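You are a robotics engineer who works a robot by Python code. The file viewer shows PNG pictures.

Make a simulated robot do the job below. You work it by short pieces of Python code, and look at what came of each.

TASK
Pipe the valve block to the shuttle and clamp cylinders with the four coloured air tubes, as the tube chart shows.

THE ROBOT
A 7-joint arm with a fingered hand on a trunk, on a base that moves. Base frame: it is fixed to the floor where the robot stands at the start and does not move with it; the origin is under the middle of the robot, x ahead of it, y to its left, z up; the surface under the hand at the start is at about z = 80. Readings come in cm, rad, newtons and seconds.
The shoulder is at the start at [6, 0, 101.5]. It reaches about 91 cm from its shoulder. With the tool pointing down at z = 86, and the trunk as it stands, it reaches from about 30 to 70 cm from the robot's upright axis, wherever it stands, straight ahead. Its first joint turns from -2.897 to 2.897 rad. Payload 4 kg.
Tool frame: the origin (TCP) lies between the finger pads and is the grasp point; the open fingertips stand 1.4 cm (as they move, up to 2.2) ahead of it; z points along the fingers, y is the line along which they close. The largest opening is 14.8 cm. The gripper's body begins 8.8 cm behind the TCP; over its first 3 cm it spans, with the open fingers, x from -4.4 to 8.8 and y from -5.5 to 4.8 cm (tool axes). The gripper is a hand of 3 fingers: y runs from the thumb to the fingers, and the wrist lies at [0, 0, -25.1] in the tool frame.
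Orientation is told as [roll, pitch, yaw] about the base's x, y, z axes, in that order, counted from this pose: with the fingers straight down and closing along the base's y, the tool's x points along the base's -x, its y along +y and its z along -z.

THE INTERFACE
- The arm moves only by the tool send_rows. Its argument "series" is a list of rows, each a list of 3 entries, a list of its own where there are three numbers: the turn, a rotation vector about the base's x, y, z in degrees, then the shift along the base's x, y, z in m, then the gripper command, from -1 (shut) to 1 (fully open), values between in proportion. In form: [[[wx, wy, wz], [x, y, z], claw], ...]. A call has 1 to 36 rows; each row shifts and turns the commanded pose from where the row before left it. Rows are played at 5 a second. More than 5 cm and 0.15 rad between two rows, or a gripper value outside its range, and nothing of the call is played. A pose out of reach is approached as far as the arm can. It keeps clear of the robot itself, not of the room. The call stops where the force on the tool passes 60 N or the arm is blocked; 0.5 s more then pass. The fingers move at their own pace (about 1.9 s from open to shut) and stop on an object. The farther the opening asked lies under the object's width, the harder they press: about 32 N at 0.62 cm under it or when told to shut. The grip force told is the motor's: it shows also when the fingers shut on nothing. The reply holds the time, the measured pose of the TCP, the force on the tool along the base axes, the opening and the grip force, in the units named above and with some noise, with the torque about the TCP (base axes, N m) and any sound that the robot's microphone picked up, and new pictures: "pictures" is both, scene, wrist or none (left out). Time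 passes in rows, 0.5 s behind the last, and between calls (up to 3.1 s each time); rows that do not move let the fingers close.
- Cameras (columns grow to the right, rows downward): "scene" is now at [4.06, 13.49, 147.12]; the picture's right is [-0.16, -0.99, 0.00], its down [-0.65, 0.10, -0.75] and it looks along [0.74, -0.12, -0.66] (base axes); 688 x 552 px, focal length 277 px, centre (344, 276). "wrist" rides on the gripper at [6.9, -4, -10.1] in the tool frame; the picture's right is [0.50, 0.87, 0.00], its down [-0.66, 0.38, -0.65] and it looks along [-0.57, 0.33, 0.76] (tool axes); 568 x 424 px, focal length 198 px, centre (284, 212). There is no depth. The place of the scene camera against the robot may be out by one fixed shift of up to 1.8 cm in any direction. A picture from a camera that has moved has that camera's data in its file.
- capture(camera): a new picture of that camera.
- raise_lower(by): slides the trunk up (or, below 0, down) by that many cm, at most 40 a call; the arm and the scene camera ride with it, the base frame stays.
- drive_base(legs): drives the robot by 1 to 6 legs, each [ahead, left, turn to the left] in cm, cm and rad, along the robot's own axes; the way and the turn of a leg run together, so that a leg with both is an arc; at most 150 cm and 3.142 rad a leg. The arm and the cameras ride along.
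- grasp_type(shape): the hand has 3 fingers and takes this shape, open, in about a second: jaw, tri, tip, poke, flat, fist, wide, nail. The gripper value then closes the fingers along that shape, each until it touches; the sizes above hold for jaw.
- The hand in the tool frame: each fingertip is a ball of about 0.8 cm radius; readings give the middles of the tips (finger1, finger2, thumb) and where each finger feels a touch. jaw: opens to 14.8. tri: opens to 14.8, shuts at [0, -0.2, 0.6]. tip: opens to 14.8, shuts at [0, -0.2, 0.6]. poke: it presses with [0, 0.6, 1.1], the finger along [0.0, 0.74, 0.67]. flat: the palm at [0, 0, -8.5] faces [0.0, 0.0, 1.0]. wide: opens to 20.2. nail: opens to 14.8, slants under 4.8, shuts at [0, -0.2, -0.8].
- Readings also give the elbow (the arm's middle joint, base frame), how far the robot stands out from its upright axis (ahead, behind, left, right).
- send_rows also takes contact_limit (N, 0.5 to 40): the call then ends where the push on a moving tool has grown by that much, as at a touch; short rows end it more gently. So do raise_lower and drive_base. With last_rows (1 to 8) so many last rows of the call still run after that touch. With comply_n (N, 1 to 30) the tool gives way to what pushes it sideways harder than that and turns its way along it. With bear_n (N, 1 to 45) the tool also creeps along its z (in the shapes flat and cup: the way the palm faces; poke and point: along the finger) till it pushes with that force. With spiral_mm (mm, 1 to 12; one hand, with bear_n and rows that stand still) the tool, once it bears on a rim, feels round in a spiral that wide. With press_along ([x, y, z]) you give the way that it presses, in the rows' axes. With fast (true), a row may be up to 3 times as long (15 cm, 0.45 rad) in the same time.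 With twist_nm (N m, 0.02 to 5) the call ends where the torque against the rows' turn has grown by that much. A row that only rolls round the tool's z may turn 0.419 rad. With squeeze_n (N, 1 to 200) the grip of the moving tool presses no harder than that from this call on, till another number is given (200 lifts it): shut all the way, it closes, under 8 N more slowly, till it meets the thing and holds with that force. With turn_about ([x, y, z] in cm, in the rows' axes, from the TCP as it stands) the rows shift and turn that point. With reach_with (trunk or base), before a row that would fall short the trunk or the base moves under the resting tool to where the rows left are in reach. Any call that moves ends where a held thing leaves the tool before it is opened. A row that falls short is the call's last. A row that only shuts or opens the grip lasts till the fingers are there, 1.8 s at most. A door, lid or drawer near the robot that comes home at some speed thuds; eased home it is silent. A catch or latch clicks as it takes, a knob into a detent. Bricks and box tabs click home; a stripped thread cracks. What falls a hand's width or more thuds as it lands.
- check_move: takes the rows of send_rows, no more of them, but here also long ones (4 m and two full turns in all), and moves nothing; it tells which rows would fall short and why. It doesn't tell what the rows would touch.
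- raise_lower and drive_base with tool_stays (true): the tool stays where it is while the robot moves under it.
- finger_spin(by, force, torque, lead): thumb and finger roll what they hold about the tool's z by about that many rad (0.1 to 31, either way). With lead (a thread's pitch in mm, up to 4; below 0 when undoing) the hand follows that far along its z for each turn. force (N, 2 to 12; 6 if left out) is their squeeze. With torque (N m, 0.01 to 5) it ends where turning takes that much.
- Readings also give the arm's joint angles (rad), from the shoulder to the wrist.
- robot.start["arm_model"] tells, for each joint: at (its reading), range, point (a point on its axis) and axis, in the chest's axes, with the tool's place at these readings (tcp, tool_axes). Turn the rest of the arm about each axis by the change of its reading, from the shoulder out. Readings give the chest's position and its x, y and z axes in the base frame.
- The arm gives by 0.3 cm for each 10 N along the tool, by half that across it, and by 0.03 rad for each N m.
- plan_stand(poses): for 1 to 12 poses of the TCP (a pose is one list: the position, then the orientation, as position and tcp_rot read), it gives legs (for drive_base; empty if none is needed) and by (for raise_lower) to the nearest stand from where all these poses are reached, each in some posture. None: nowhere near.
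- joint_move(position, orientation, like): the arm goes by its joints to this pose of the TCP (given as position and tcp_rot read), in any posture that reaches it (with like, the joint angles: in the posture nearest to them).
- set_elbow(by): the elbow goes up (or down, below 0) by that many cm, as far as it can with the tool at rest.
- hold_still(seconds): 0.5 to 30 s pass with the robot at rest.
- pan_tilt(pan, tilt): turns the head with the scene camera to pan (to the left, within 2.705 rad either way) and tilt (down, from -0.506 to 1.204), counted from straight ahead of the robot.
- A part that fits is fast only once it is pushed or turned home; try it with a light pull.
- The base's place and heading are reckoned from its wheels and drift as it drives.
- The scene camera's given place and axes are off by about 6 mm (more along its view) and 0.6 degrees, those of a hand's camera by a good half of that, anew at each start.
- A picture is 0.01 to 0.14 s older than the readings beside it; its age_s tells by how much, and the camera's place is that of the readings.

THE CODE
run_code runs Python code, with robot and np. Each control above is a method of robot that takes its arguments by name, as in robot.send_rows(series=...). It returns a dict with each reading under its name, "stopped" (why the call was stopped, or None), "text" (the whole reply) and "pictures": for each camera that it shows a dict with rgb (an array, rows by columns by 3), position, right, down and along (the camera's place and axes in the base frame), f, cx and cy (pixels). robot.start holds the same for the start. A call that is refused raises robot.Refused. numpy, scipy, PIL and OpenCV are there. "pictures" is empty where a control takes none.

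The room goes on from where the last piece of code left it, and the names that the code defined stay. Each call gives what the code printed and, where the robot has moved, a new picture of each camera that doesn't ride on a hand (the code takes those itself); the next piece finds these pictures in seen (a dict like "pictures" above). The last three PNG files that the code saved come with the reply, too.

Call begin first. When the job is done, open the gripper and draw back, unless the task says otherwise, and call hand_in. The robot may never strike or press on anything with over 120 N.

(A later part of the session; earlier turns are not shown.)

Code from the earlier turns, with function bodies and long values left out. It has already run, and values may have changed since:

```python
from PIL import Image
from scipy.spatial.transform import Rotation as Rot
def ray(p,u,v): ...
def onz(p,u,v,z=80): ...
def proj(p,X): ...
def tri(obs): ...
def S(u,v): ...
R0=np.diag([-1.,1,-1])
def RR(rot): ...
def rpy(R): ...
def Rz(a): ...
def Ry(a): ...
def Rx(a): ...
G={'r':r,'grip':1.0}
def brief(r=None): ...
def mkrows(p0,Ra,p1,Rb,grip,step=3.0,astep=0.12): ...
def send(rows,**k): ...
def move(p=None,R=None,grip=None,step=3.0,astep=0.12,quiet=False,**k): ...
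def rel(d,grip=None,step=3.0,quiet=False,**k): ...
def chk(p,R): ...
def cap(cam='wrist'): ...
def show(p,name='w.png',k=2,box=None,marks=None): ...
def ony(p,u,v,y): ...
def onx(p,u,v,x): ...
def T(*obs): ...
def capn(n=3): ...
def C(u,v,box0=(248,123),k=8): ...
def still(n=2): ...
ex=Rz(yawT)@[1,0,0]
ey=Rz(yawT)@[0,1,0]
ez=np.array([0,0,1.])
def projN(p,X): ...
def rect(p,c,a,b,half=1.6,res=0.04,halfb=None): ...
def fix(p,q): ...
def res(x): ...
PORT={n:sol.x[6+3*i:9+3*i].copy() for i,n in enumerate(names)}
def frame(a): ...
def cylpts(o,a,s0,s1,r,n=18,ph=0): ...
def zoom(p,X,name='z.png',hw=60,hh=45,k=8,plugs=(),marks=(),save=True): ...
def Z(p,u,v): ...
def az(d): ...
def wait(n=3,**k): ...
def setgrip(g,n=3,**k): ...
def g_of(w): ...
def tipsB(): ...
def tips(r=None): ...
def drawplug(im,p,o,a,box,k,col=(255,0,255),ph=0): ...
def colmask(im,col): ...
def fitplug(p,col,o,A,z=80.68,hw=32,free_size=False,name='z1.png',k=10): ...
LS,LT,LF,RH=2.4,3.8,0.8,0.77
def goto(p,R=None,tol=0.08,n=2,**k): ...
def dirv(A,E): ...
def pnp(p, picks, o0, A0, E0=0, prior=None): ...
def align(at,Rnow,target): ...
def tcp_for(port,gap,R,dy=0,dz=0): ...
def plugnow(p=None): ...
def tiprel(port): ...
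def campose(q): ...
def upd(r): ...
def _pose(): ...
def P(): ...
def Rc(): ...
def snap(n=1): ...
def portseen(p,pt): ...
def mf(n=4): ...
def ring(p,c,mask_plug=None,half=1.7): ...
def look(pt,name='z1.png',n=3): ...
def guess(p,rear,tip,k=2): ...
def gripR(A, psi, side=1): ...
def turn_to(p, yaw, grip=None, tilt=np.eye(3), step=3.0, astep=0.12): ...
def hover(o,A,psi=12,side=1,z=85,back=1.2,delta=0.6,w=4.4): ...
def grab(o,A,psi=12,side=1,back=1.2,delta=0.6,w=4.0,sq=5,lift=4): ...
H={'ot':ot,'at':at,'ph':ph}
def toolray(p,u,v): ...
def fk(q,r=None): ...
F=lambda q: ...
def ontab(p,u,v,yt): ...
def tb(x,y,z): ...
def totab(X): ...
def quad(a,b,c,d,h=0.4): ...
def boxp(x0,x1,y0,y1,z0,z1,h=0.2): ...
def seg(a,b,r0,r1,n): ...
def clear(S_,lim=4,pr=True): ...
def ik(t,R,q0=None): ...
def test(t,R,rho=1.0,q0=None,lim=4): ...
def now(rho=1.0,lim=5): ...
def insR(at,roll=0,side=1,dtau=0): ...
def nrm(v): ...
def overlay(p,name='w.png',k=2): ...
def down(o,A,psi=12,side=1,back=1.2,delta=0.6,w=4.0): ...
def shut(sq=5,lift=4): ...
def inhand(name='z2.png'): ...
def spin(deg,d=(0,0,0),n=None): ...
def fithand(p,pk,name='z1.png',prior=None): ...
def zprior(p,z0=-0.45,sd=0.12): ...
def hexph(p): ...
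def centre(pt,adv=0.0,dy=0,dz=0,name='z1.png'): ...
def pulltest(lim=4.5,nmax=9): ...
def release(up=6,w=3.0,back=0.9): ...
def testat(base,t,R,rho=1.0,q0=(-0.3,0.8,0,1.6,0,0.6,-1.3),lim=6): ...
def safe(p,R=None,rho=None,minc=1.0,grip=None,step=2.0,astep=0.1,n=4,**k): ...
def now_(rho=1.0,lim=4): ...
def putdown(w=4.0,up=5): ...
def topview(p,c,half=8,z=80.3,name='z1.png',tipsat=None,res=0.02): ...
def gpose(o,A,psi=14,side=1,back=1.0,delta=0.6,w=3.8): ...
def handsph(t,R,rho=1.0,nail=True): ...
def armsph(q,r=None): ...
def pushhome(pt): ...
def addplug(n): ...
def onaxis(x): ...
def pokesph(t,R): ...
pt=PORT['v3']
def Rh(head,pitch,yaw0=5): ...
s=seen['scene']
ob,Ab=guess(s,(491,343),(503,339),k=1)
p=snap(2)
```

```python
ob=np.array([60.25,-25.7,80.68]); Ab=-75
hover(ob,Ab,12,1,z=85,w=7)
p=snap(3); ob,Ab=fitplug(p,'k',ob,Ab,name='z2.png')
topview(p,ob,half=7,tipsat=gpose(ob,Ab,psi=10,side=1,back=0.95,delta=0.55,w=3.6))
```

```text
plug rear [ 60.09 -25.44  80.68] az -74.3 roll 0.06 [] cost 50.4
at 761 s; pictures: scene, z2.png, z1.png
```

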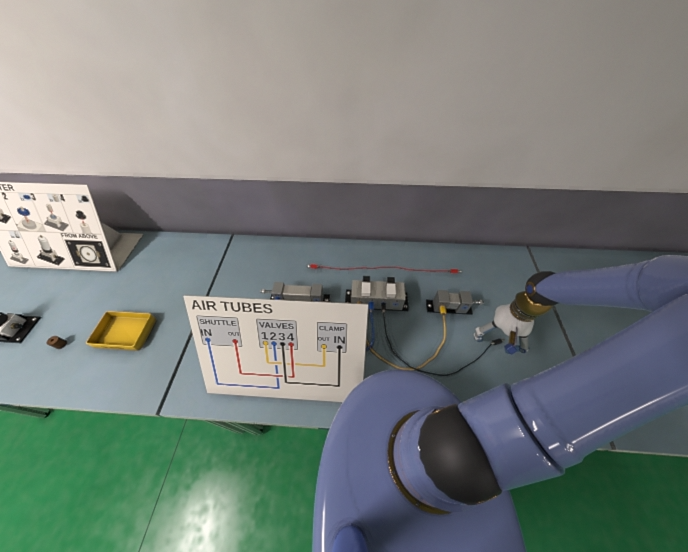

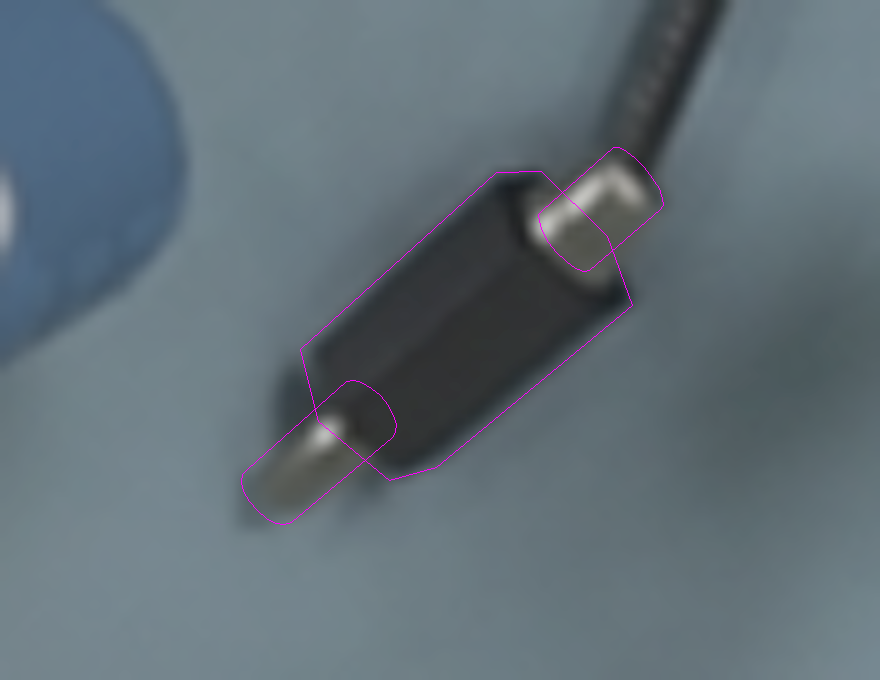

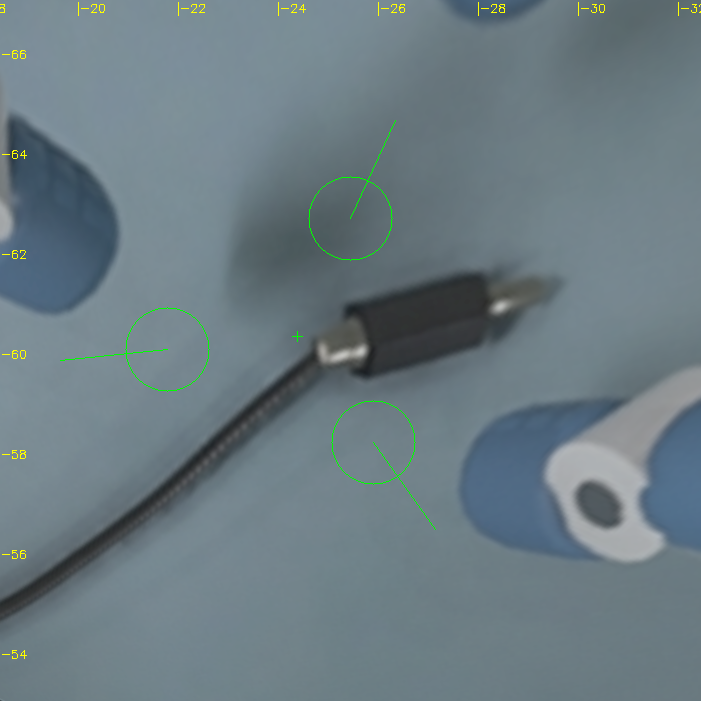

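```python
p=down(ob,Ab,psi=11,side=1,back=0.85,delta=0.6,w=3.6); Image.fromarray(G['i1']).save('z3.png')
p=shut(lift=4)
```

```text
t 766.2 pos [60.49, -24.29, 80.05] rot [0.0, 0.002, -0.97] F [0.7, 0.1, 1.4] T [-0.02, -0.05, -0.02] w 3.61 ff 0.0 stop stopped in row 16: the force on the tool changed by as much as was asked; the commanded pose now lies on the row's line, as far along as the tool got
    touch [None, [-1.78, 0.92, 0.0], None]
    joints allow a turn about the tool's z of [5.411, -2.618]
    stopped in row 16 the force on the tool changed by as much as was asked; the commanded pose now lies on the row's line, as far along as the tool got
down at [ 60.44 -24.38  79.95]
t 769.8 pos [60.41, -24.41, 79.92] rot [0.0, 0.002, -0.97] F [0.0, -0.4, 2.8] T [-0.02, 0.05, -0.01] w 0.76 ff 5.0 stop None
    mean force [-0.27, -0.5, 2.19]
    touch [None, None, [-0.14, -1.27, -0.34]]
    joints allow a turn about the tool's z of [5.411, -2.618]
   tips [[0.14, 0.05, -0.87], [-1.1, 0.63, -0.97], [0.01, -1.56, -0.91]] touch [None, None, [-0.14, -1.27, -0.34]]
t 772.0 pos [60.61, -24.55, 83.78] rot [0.0, 0.002, -0.97] F [-0.4, 0.2, -0.5] T [0.02, 0.03, 0.01] w 0.68 ff 2.7 stop None
    mean force [-0.09, 0.14, -0.09]
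    touch [None, None, [-0.27, -1.03, -0.82]]
    joints allow a turn about the tool's z of [5.411, -2.618]
   tips [[0.14, 0.05, -0.87], [-0.99, 0.69, -0.88], [0.01, -1.56, -0.91]] touch [None, None, [-0.27, -1.03, -0.82]]
at 772 s; pictures: scene, z3.png, z1.png, z2.png
```

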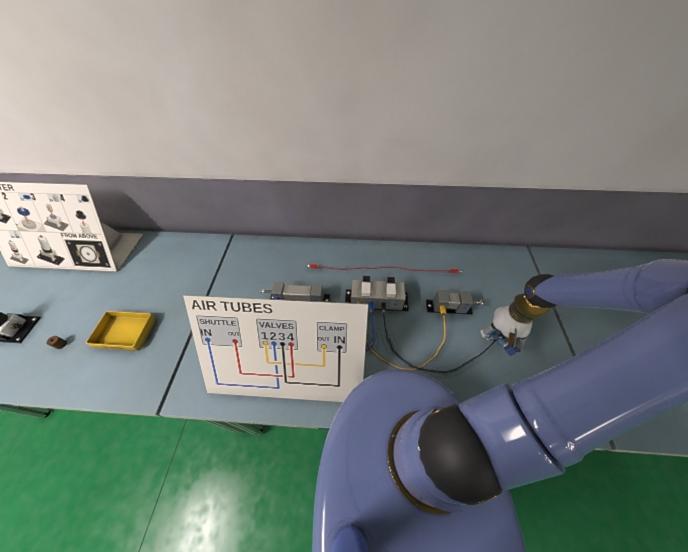

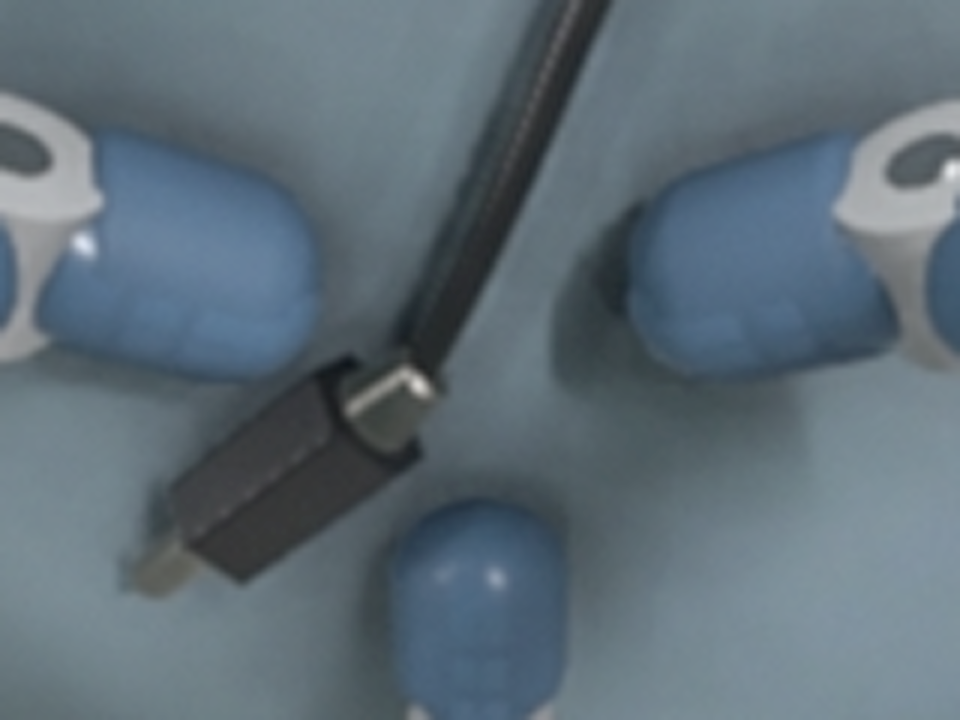

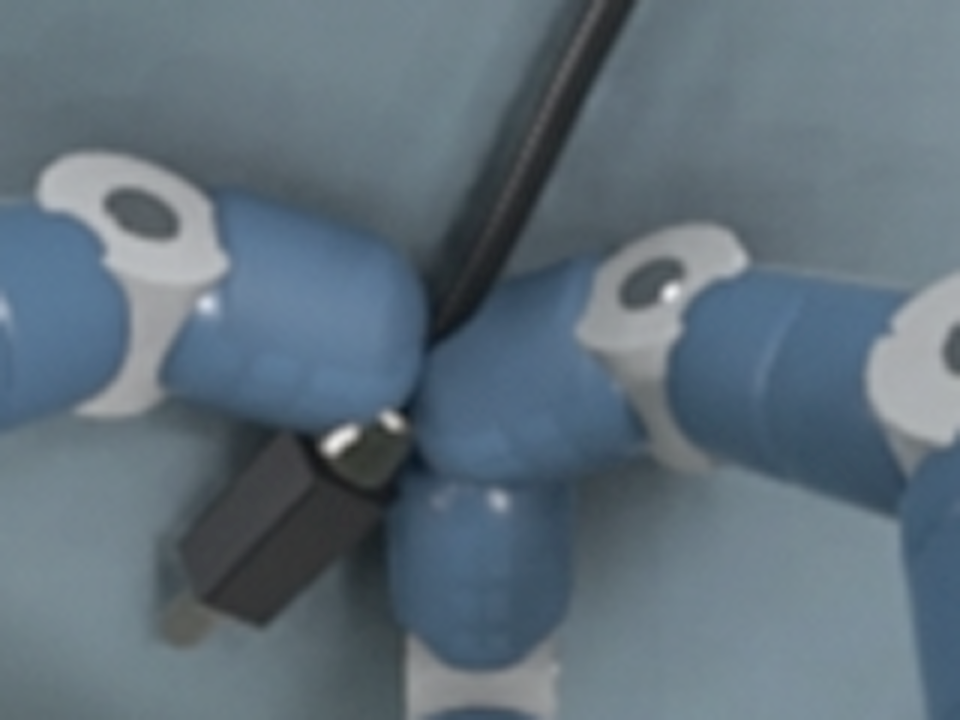

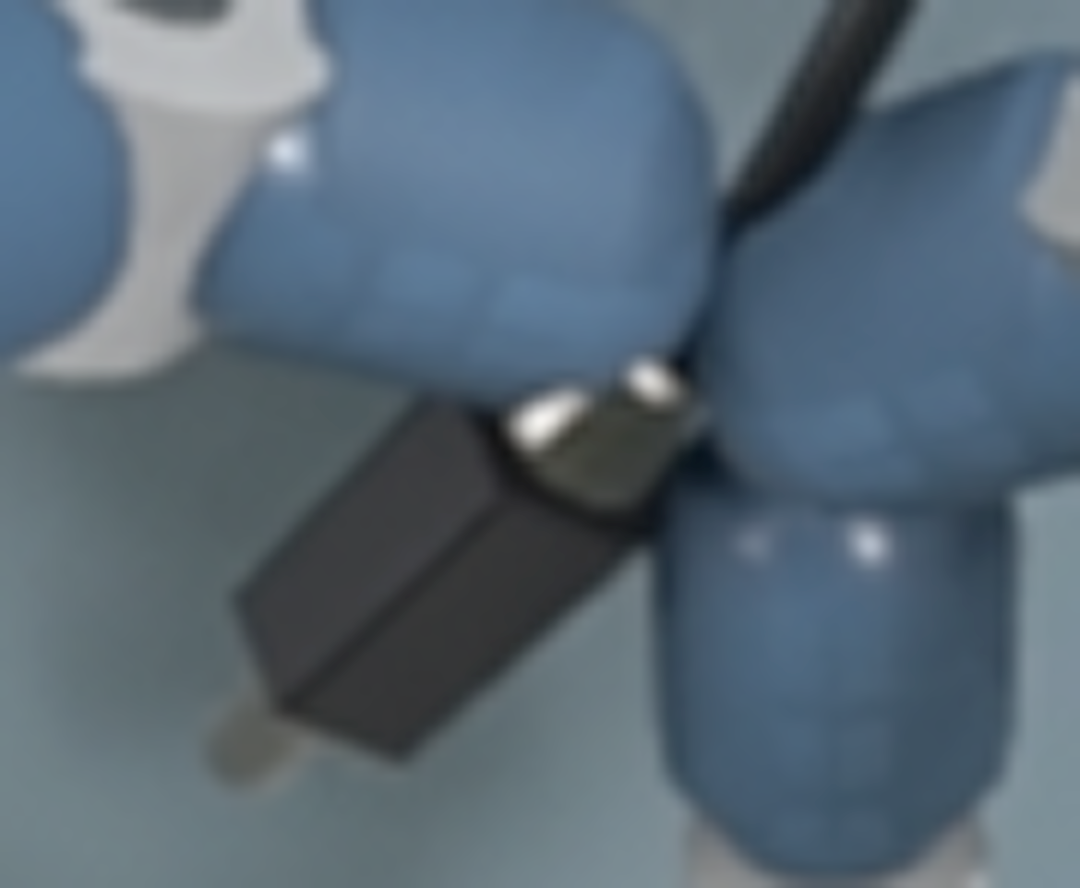

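```python
fithand(p,[(LS,0,230,600),(LS,1,280,712),(LS,2,402,770),(0,0,435,385),(0,1,510,480),(0,2,640,545)],name='z1.png',prior=zprior(p,-0.45))
setgrip(-1,4,squeeze_n=9); wait(3); brief(); tips(); p=inhand()
```

```text
rear [ 60.63 -25.92  84.09] az -63.9 el -4.4 rms 0.67 sd [0.07 0.06 0.1  0.56 0.79]
 in tool: rear [-1.33 -0.86 -0.39] axis [-0.99 -0.14  0.07] tip [-5.03 -1.4  -0.11]
 angle from finger2 38.4 tau 4.2 rear ahead 1.40
t 773.9 pos [60.61, -24.55, 83.78] rot [0.0, 0.002, -0.97] F [0.8, 0.0, -0.4] T [0.04, -0.04, 0.0] w 0.44 ff 6.1 stop None
    mean force [0.31, 0.19, -0.24]
    touch [None, None, [-0.38, -0.95, -0.79]]
    joints allow a turn about the tool's z of [5.411, -2.618]
   tips [[0.0, 0.13, -0.72], [-0.99, 0.64, -0.91], [0.03, -1.45, -0.8]] touch [None, None, [-0.38, -0.95, -0.79]]
at 774 s; pictures: scene, z1.png, z2.png
```

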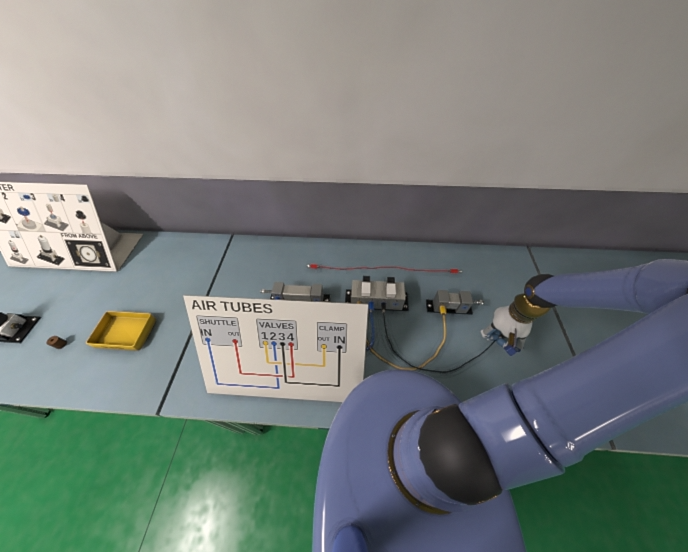

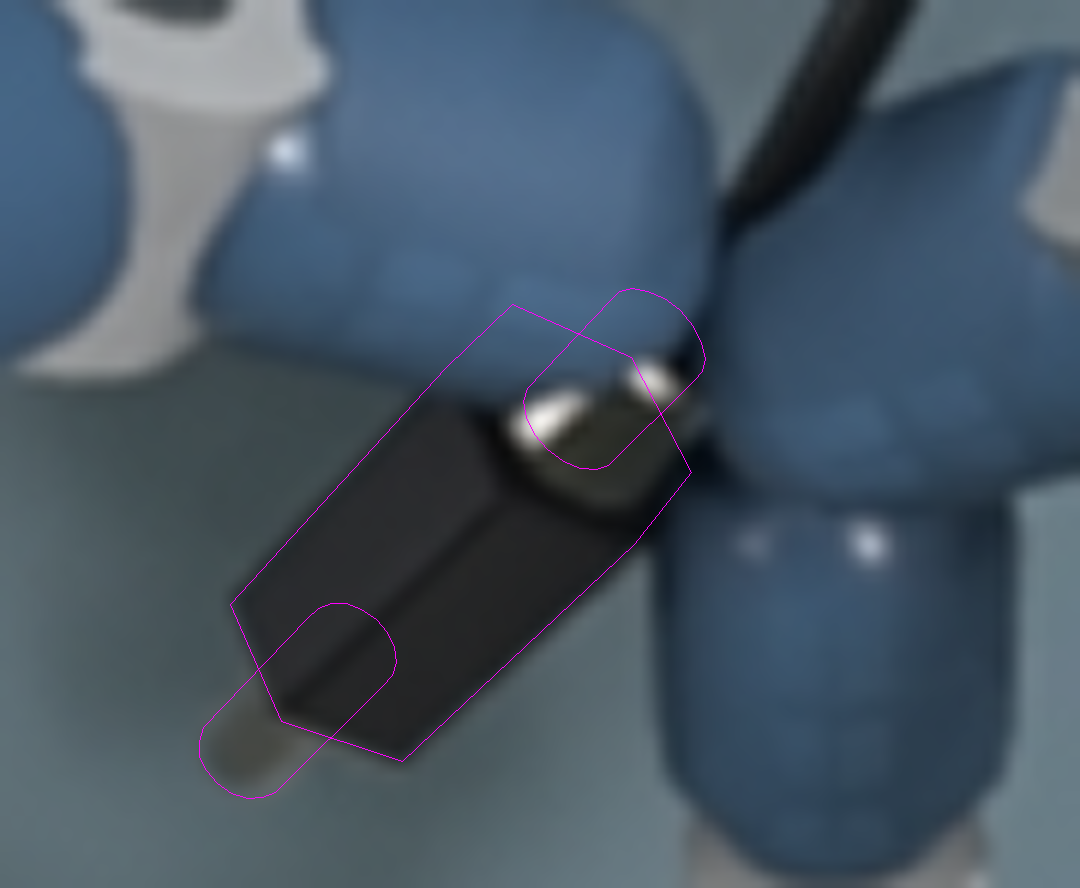

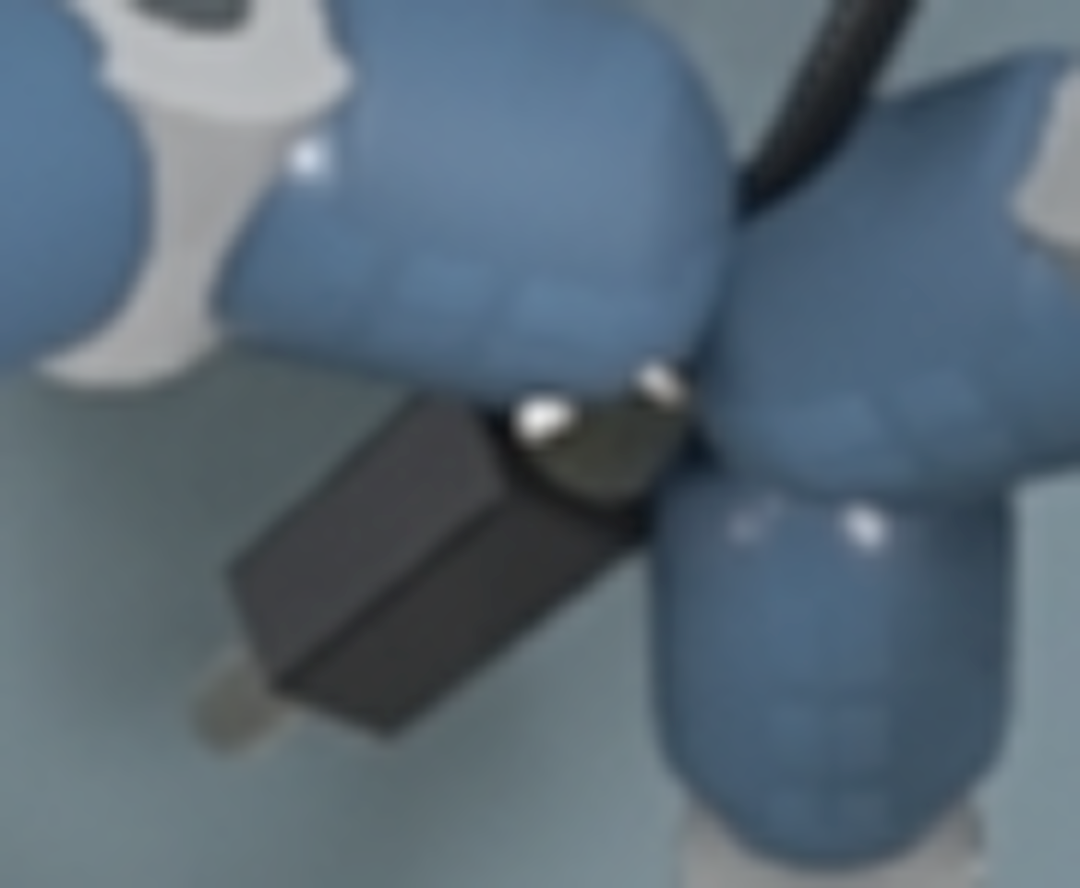

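```python
fithand(p,[(LS,0,222,572),(LS,1,272,688),(LS,2,390,747),(0,0,447,375),(0,1,512,482),(0,2,635,548)],name=None,prior=zprior(p,-0.45))
pt=PORT['cIN']
for roll in (0,10,20):
    Ri=insR(H['at'],roll,1,0); print(roll,Rot.from_matrix(Ri@R0.T).as_euler('xyz',degrees=True)); test(tcp_for(pt,-1.55,Ri),Ri,0.9)
Ri=insR(H['at'],12,1,0)
safe(tcp_for(pt,4.0,Ri,dy=-2,dz=2.5),Ri,rho=0.9,step=1.0,astep=0.08)
safe(tcp_for(pt,1.4,Ri),Ri,rho=0.9,step=0.8,contact_limit=3)
wait(2); tips(); print(mf())
p=inhand(); look(pt);
```

```text
rear [ 60.63 -25.89  84.09] az -66.6 el -7.2 rms 0.52 sd [0.07 0.06 0.1  0.57 0.77]
 in tool: rear [-1.3  -0.84 -0.39] axis [-0.97 -0.19  0.12] tip [-4.95 -1.55  0.06]
 angle from finger2 41.0 tau 6.9 rear ahead 1.38
0 [-1.33 -6.8   7.12]
ik err 0.01 [ 1.17  0.91  0.73  2.1  -1.27  0.51 -1.19] elbow [ 44.23 -22.07 133.89] clear {'f1-clamp': 3.7, 'f2-clamp': 0.7, 'f2-pcOUT': 2.7, 'th-clamp': 2.4}
10 [ 8.59 -8.62  5.79]
ik err 0.01 [ 1.37  1.06  0.9   2.02 -1.09  0.62 -1.49] elbow [ 39.85 -26.24 129.92] clear {'f1-clamp': 3.7, 'f2-clamp': 0.5, 'f2-pcOUT': 3.1, 'th-clamp': 2.4}
20 [ 18.6  -10.19   4.15]
ik err 0.01 [ 1.49  1.22  1.02  1.92 -0.95  0.76 -1.7 ] elbow [ 36.43 -28.88 125.27] clear {'f1-clamp': 3.7, 'f2-clamp': 0.3, 'f2-pcOUT': 3.5, 'th-clamp': 2.4}
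at [ 61.02 -19.13  86.2 ] path {} | now {} elbow [33.41, -26.49, 132.04] 
at [ 64.01 -17.27  83.5 ] path {'f2-clamp': 2.9, 'f2-pcOUT': 3.6} | now {'f2-clamp': 2.8, 'f2-pcOUT': 3.6} elbow [37.05, -27.2, 129.85] 
   tips [[0.0, 0.13, -0.72], [-0.97, 0.62, -0.85], [-0.04, -1.57, -0.8]] touch [None, None, [-0.3, -1.03, -0.64]]
[ 0.05  0.02 -0.03]
ring [ 70.34 -18.41  84.04] score 0.98 model tip rel [-1.29 -0.01 -0.06]
at 781 s; pictures: scene, z2.png, z1.png
```

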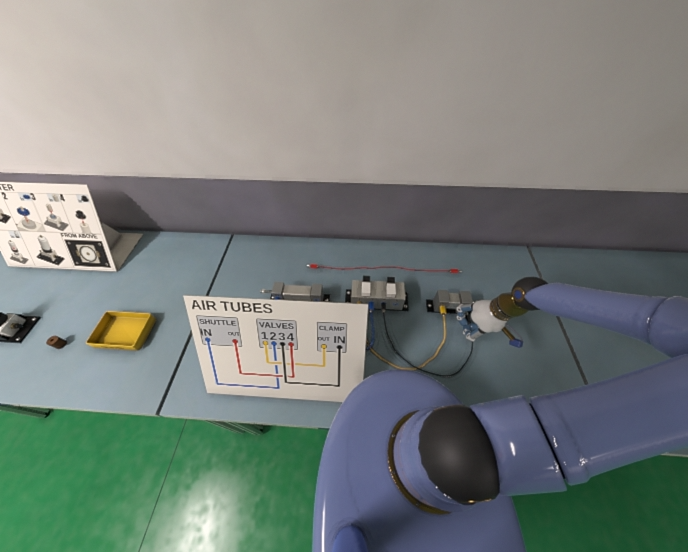

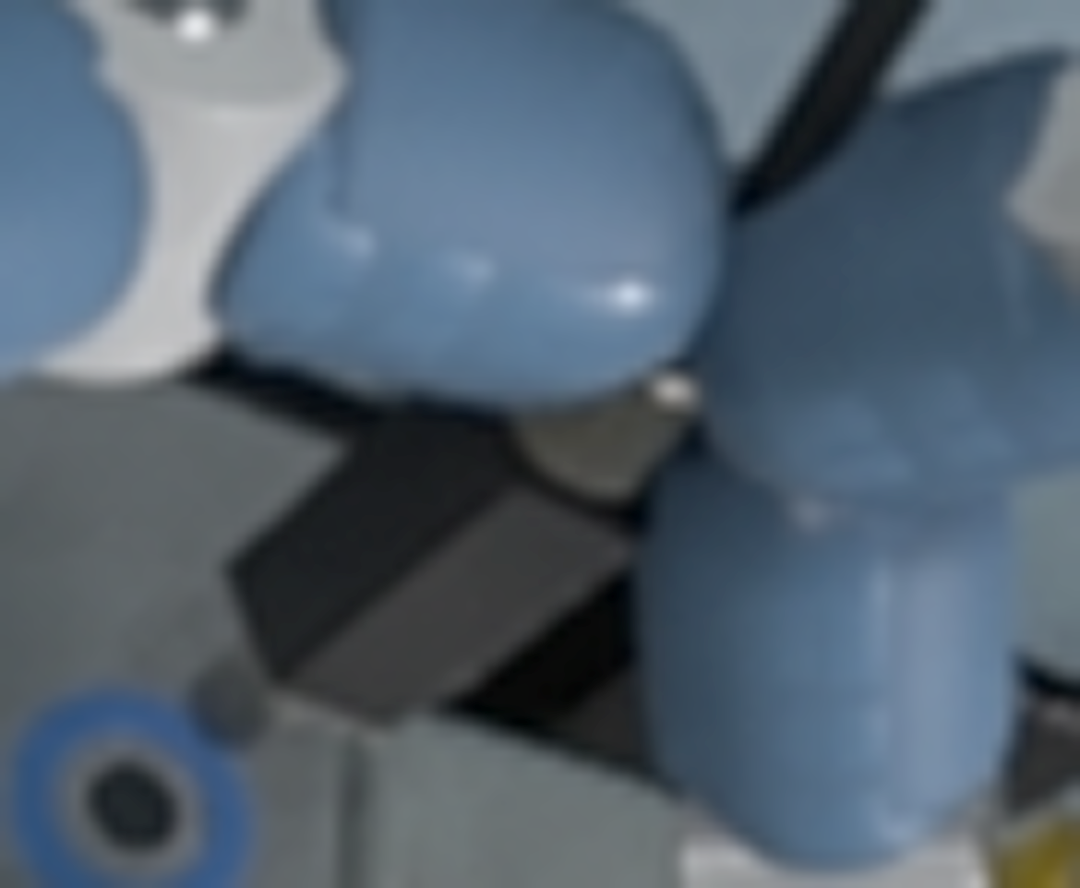

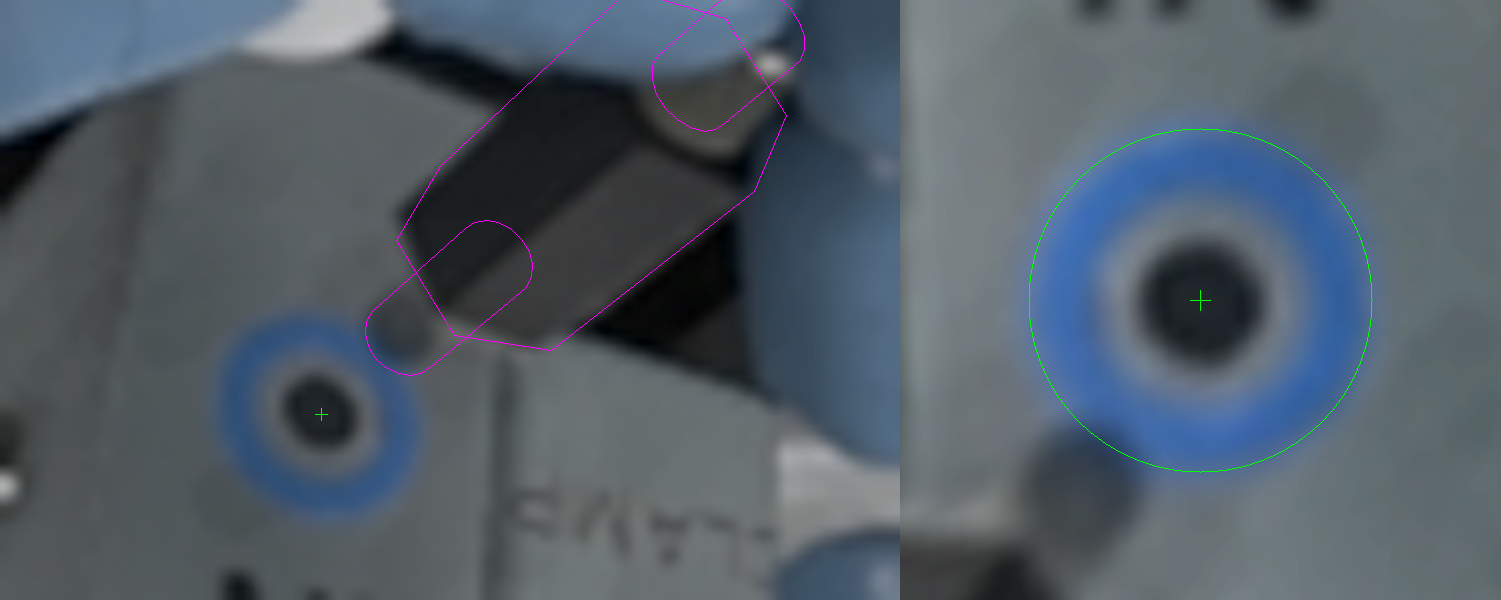

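```python
fithand(p,[(LS,0,220,568),(LS,1,272,682),(LS,2,385,730),(0,1,518,484),(0,2,635,545)],name=None,prior=zprior(p,-0.42))
Ri=insR(H['at'],10,1,0)
safe(tcp_for(pt,1.1,Ri),Ri,rho=0.9,step=0.5)
centre(pt,0.5); centre(pt,0.2); look(pt); test(tcp_for(pt,-1.55,Ri),Ri,0.9)
```

```text
rear [ 65.28 -18.05  83.94] az -5.4 el 0.0 rms 0.23 sd [0.11 0.06 0.08 0.75 0.74]
 in tool: rear [-1.27 -0.82 -0.36] axis [-0.97 -0.21  0.12] tip [-4.9  -1.63  0.08]
 angle from finger2 42.5 tau 6.9 rear ahead 1.36
at [ 64.1  -17.18  83.67] path {'f2-clamp': 2.7, 'f2-pcOUT': 3.4} | now {'f2-clamp': 2.9, 'f2-pcOUT': 3.4} elbow [37.65, -26.35, 130.68] 
ring [ 70.35 -18.23  84.02] score 0.98 model tip rel [-1.2  -0.    0.09]
ring [ 70.35 -18.17  83.88] score 0.98 model tip rel [-0.81  0.03  0.  ]
ring [ 70.35 -18.27  84.  ] score 0.98 model tip rel [-0.32  0.03 -0.21]
ik err 0.00 [ 1.38  1.07  0.92  2.02 -1.1   0.64 -1.5 ] elbow [ 39.55 -26.52 129.51] clear {'f1-clamp': 3.7, 'f2-clamp': 0.6, 'f2-pcOUT': 3.1, 'th-clamp': 2.4}
at 782 s; pictures: scene, z1.png
```

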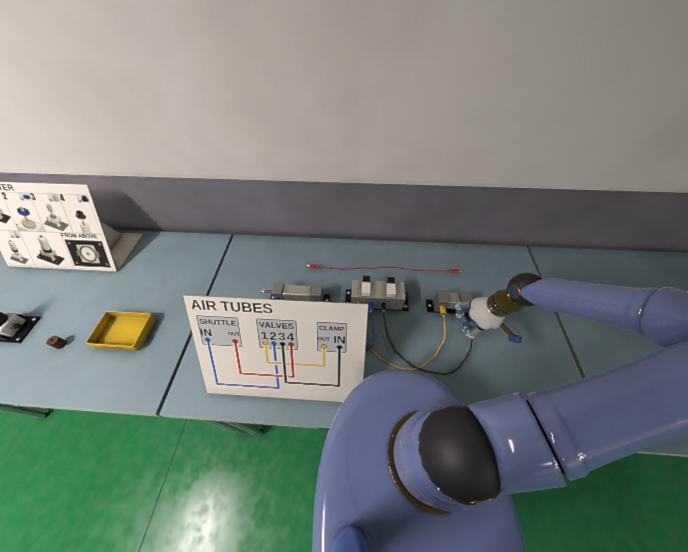

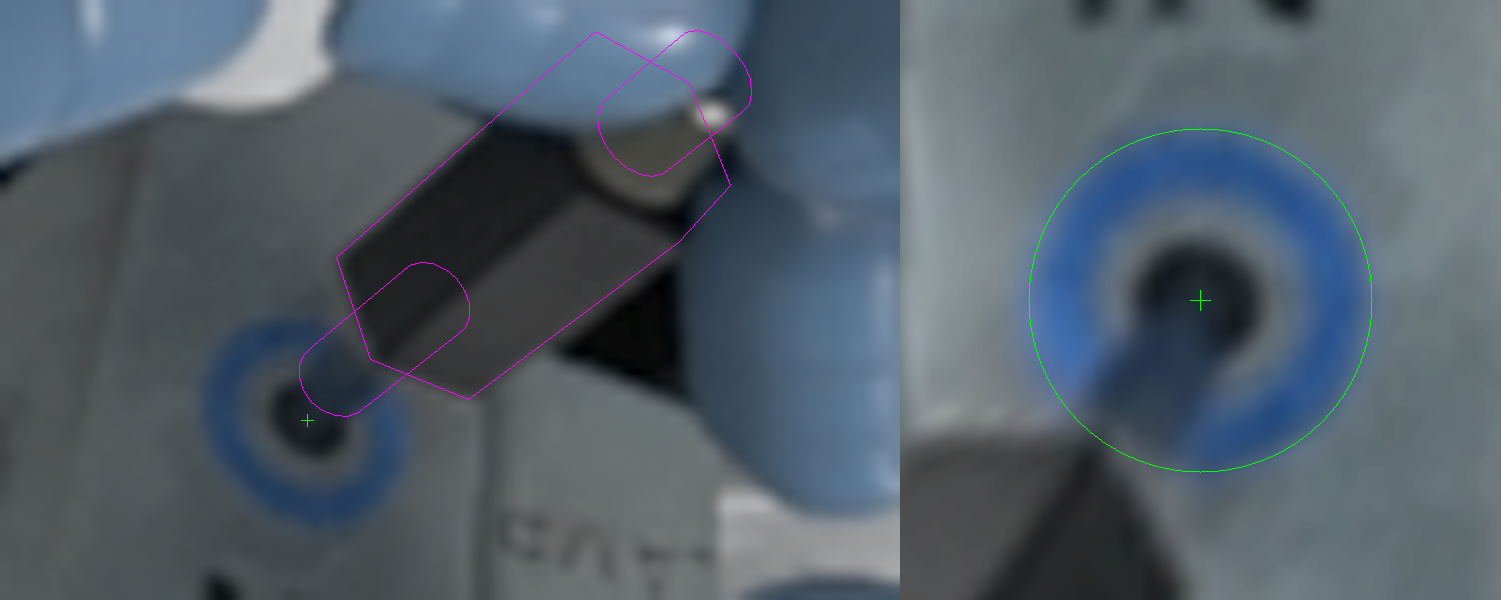

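```python
def lookavg(pt,n=4):
    E=[]
    for i in range(n):
        wait(1); p,X,e=look(pt,n=2); E.append(e)
    e=np.mean(E,0); print('mean',e); return e
e=lookavg(pt)
rel(-ey*e[1]-ez*(e[2]-0.03),quiet=True)
r=rel(ex*1.1,step=0.1,contact_limit=2); tips(); print(mf()); now(0.9)
p,X,e=look(pt)
```

```text
ring [ 70.35 -18.25  83.96] score 0.98 model tip rel [-0.33  0.03 -0.16]
ring [ 70.35 -18.25  83.96] score 0.98 model tip rel [-0.34  0.03 -0.16]
ring [ 70.35 -18.25  83.96] score 0.98 model tip rel [-0.34  0.03 -0.16]
ring [ 70.35 -18.25  83.96] score 0.98 model tip rel [-0.34  0.03 -0.16]
mean [-0.33  0.03 -0.16]
t 786.3 pos [65.43, -17.28, 83.75] rot [0.15, -0.154, 0.125] F [-1.5, 0.2, -0.5] T [0.02, -0.02, -0.02] w 0.43 ff 6.8 stop stopped in row 8: the force on the tool changed by as much as was asked; the commanded pose now lies on the row's line, as far along as the tool got
    touch [None, None, [-0.36, -0.94, -0.71]]
    joints allow a turn about the tool's z of [6.283, -1.571]
    stopped in row 8 the force on the tool changed by as much as was asked; the commanded pose now lies on the row's line, as far along as the tool got
   tips [[0.0, 0.13, -0.72], [-1.02, 0.57, -0.92], [0.06, -1.33, -0.75]] touch [None, None, [-0.36, -0.94, -0.71]]
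[-1.15  0.05 -0.21]
clear {'f2-clamp': 1.8, 'f2-pcOUT': 3.1, 'th-clamp': 3.7}
ring [ 70.34 -18.33  84.06] score 0.98 model tip rel [0.12 0.04 0.09]
at 787 s; pictures: scene, z1.png
```

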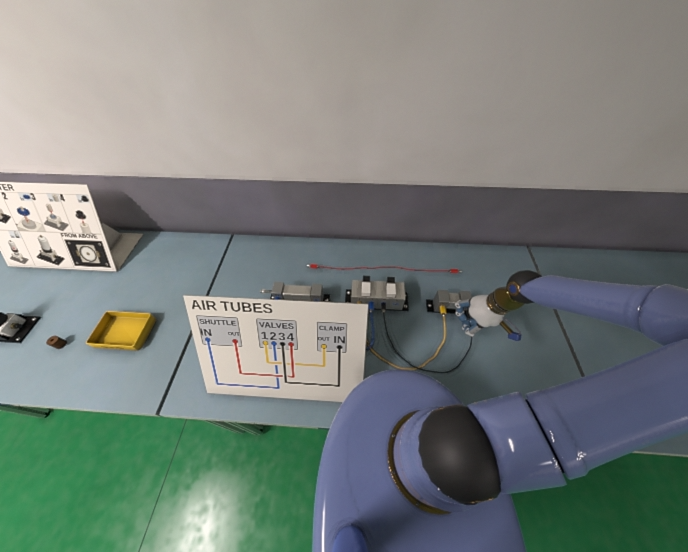

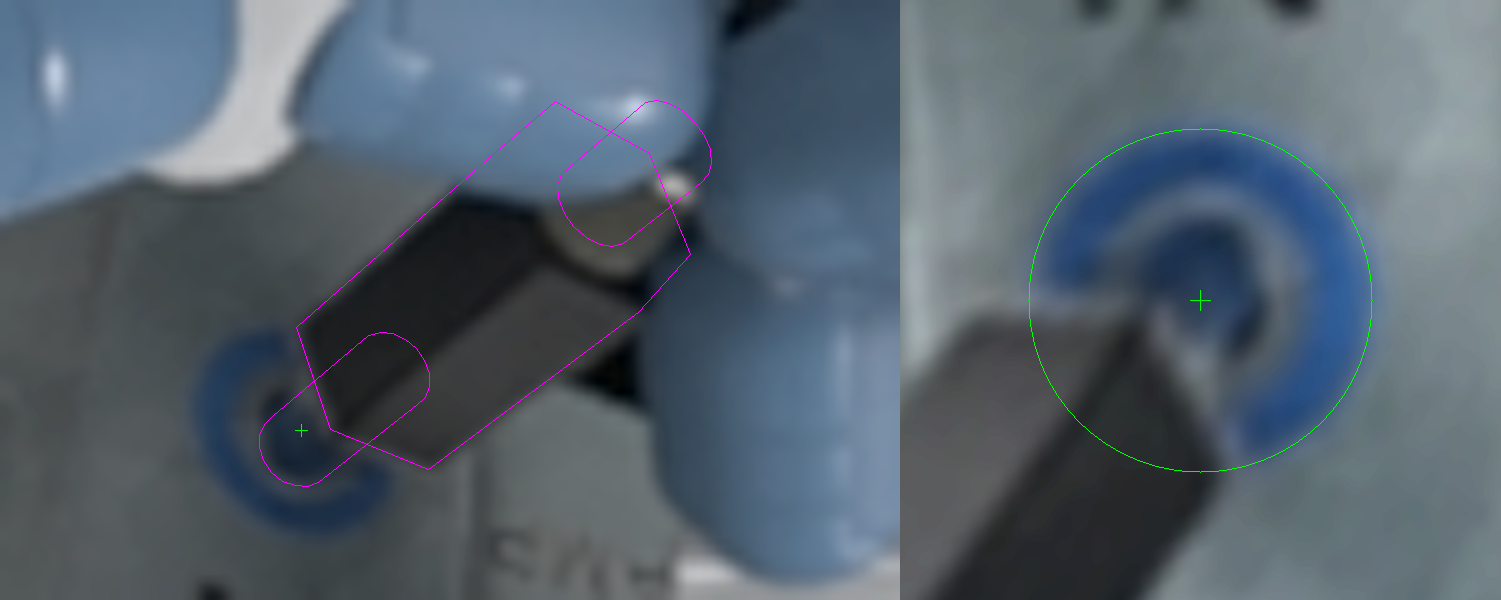

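```python
rel(-ex*0.15,quiet=True); rel(-ez*0.13-ey*0.03,quiet=True); print(mf())
r=rel(ex*0.9,step=0.1,contact_limit=2); tips(); print(mf()); now(0.9)
p,X,e=look(pt)
```

```text
[ 0.27  0.04 -0.1 ]
t 790.8 pos [65.78, -17.36, 83.64] rot [0.15, -0.154, 0.125] F [-1.0, 0.0, -0.8] T [0.0, 0.02, 0.01] w 0.42 ff 7.3 stop stopped in row 7: the force on the tool changed by as much as was asked; the commanded pose now lies on the row's line, as far along as the tool got
    touch [None, None, [-0.34, -0.96, -0.67]]
    joints allow a turn about the tool's z of [6.283, -1.571]
    stopped in row 7 the force on the tool changed by as much as was asked; the commanded pose now lies on the row's line, as far along as the tool got
   tips [[0.0, 0.13, -0.72], [-1.02, 0.57, -0.92], [0.06, -1.33, -0.75]] touch [None, None, [-0.34, -0.96, -0.67]]
[-0.77  0.12 -0.43]
clear {'f1-clamp': 4.8, 'f2-clamp': 1.4, 'f2-pcOUT': 3.1, 'th-clamp': 3.5}
ring [ 70.34 -18.31  83.96] score 0.98 model tip rel [ 0.4  -0.07 -0.03]
at 792 s; pictures: scene, z1.png
```

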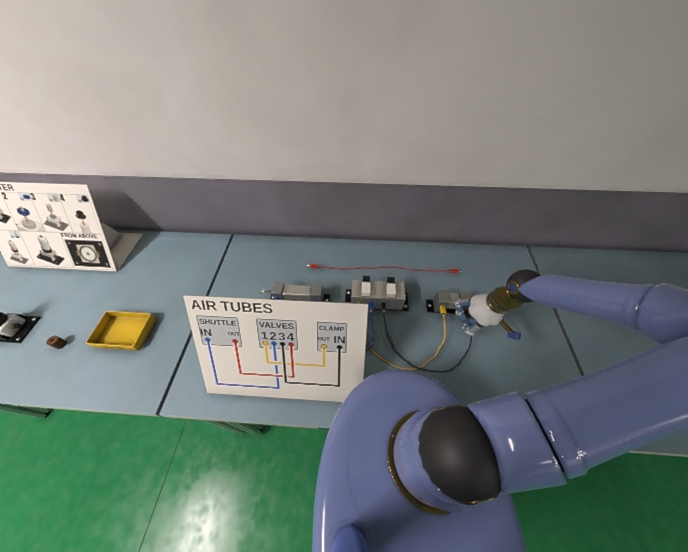

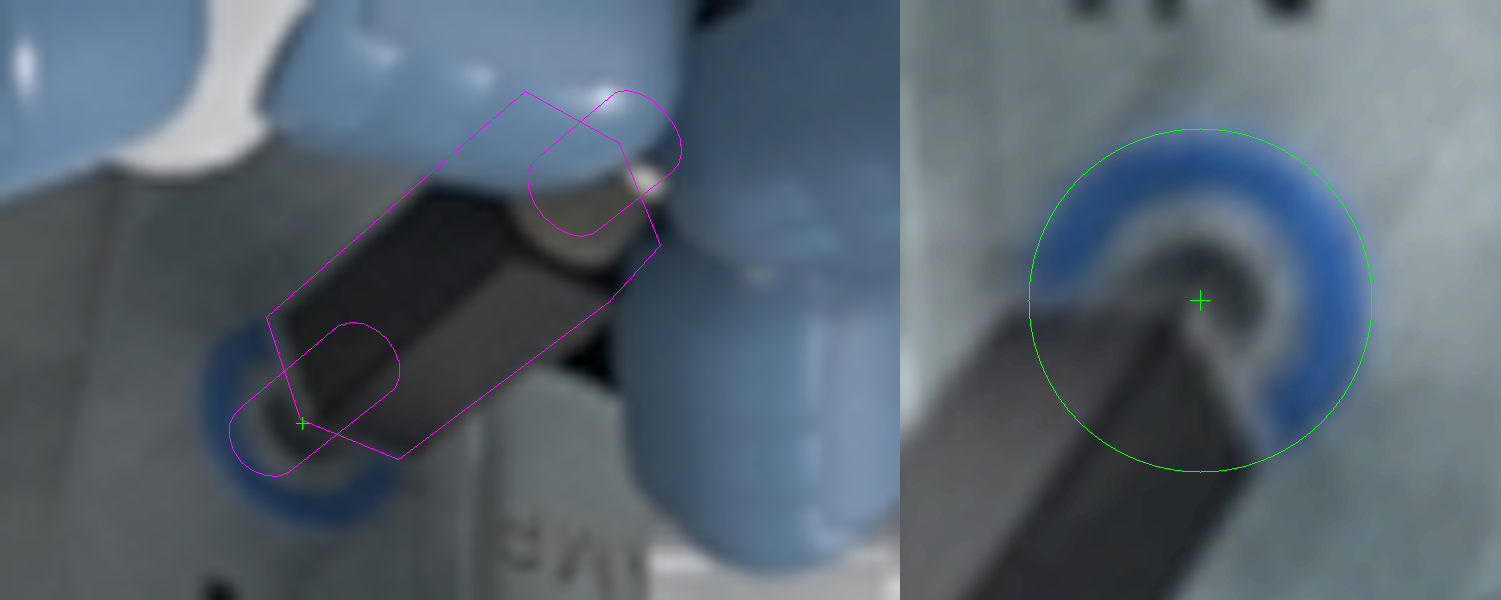

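```python
pushhome(pt)
```

```text
t 795.3 pos [66.23, -17.45, 83.55] rot [0.15, -0.156, 0.125] F [-2.8, 0.2, -0.9] T [0.01, -0.02, -0.02] w 0.16 ff 14.8 stop stopped in row 12: the force on the tool changed by as much as was asked; the commanded pose now lies on the row's line, as far along as the tool got
    touch [None, None, [-0.32, -0.99, -0.81]]
    joints allow a turn about the tool's z of [6.283, -1.571]
    stopped in row 12 the force on the tool changed by as much as was asked; the commanded pose now lies on the row's line, as far along as the tool got
   tips [[-0.01, -0.01, -0.92], [-0.62, 0.32, -0.86], [0.02, -1.09, -0.87]] touch [None, None, [-0.32, -0.99, -0.81]]
[-2.25  0.59 -0.22] {'f2-clamp': 1.1, 'f2-pcOUT': 3.1, 'th-clamp': 3.0}
t 799.2 pos [66.7, -17.53, 83.48] rot [0.15, -0.15, 0.124] F [-6.1, 1.3, -1.0] T [0.01, -0.05, -0.01] w 0.1 ff 15.1 stop stopped in row 13: the force on the tool changed by as much as was asked; the commanded pose now lies on the row's line, as far along as the tool got
    touch [None, None, [-0.32, -0.83, -0.78]]
    joints allow a turn about the tool's z of [6.283, -1.571]
    heard snap
    stopped in row 13 the force on the tool changed by as much as was asked; the commanded pose now lies on the row's line, as far along as the tool got
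   tips [[-0.01, -0.01, -0.92], [-0.67, 0.52, -0.98], [0.02, -1.09, -0.87]] touch [None, None, [-0.32, -0.83, -0.78]]
[-5.72  0.52 -1.2 ] {'f1-clamp': 3.6, 'f2-clamp': 0.5, 'f2-pcOUT': 3.2, 'th-clamp': 2.3}
at 800 s; pictures: scene, z1.png
```

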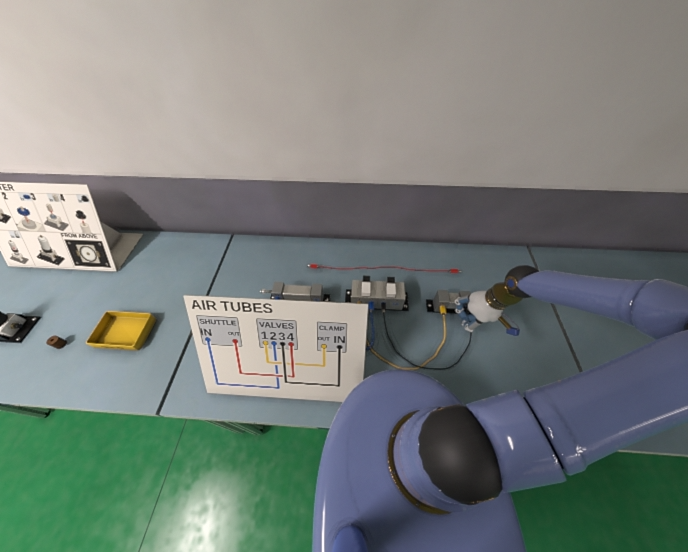

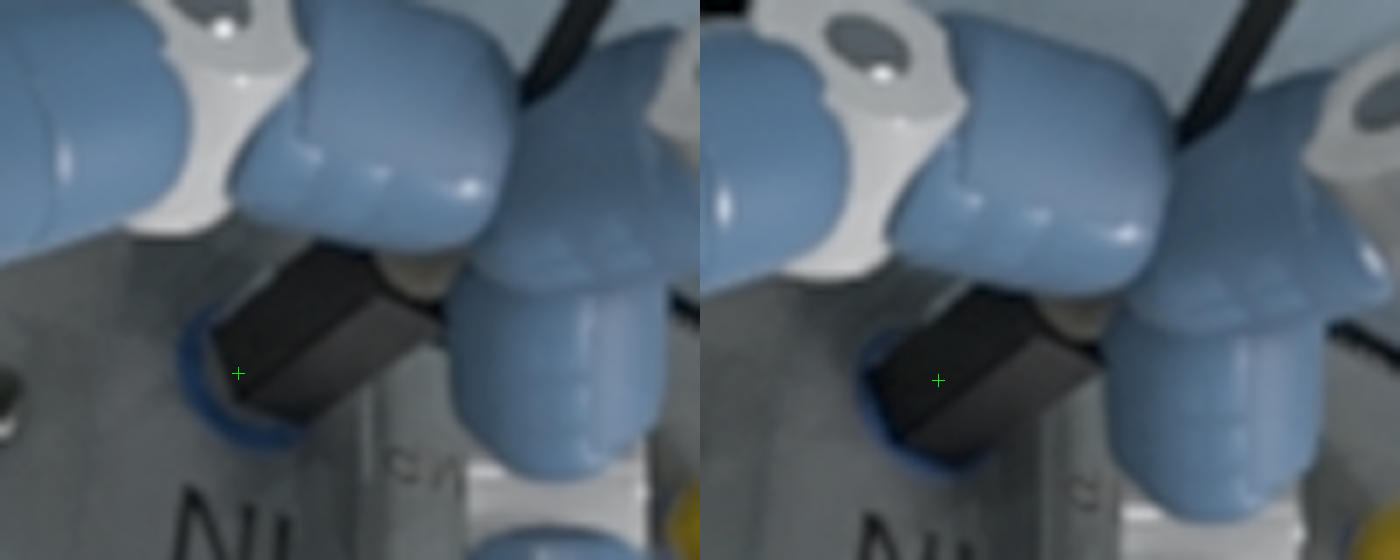

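```python
pulltest(); release(); addplug('cIN')
p=snap(2); show(p,'z3.png')
safe([70,-19,97],Rz(0)@R0,step=2.5); G['yaw']=0
ob=np.array([87.3,-19.0,80.68]); Ab=-91
turn_to([87.8,-18,92],Ab+18,grip=g_of(7))
hover(ob,Ab,12,1,z=85,w=7); now(4.3)
p=snap(3); ob,Ab=fitplug(p,'r',ob,Ab,name='z2.png')
topview(p,ob,half=7,tipsat=gpose(ob,Ab,psi=12,side=1,back=1.05,delta=0.65,w=3.6))
```

```text
[-2.39  0.76 -1.65] [ 1.71  0.32 -0.02] [ 3.76  0.91 -1.02] [ 7.02  1.   -1.12] 
   tips [[2.01, 1.17, -0.77], [-1.98, 1.18, -0.74], [-0.04, -2.35, -0.83]] touch None
clear {'f2-clamp': 4.7}
at [ 70.25 -19.04  97.06] path {} | now {} elbow [41.46, -20.6, 137.27] 
clear {}
plug rear [ 87.08 -18.92  80.68] az -93.5 roll -0.04 [] cost 27.0
at 818 s; pictures: scene, z3.png, z2.png, z1.png
```

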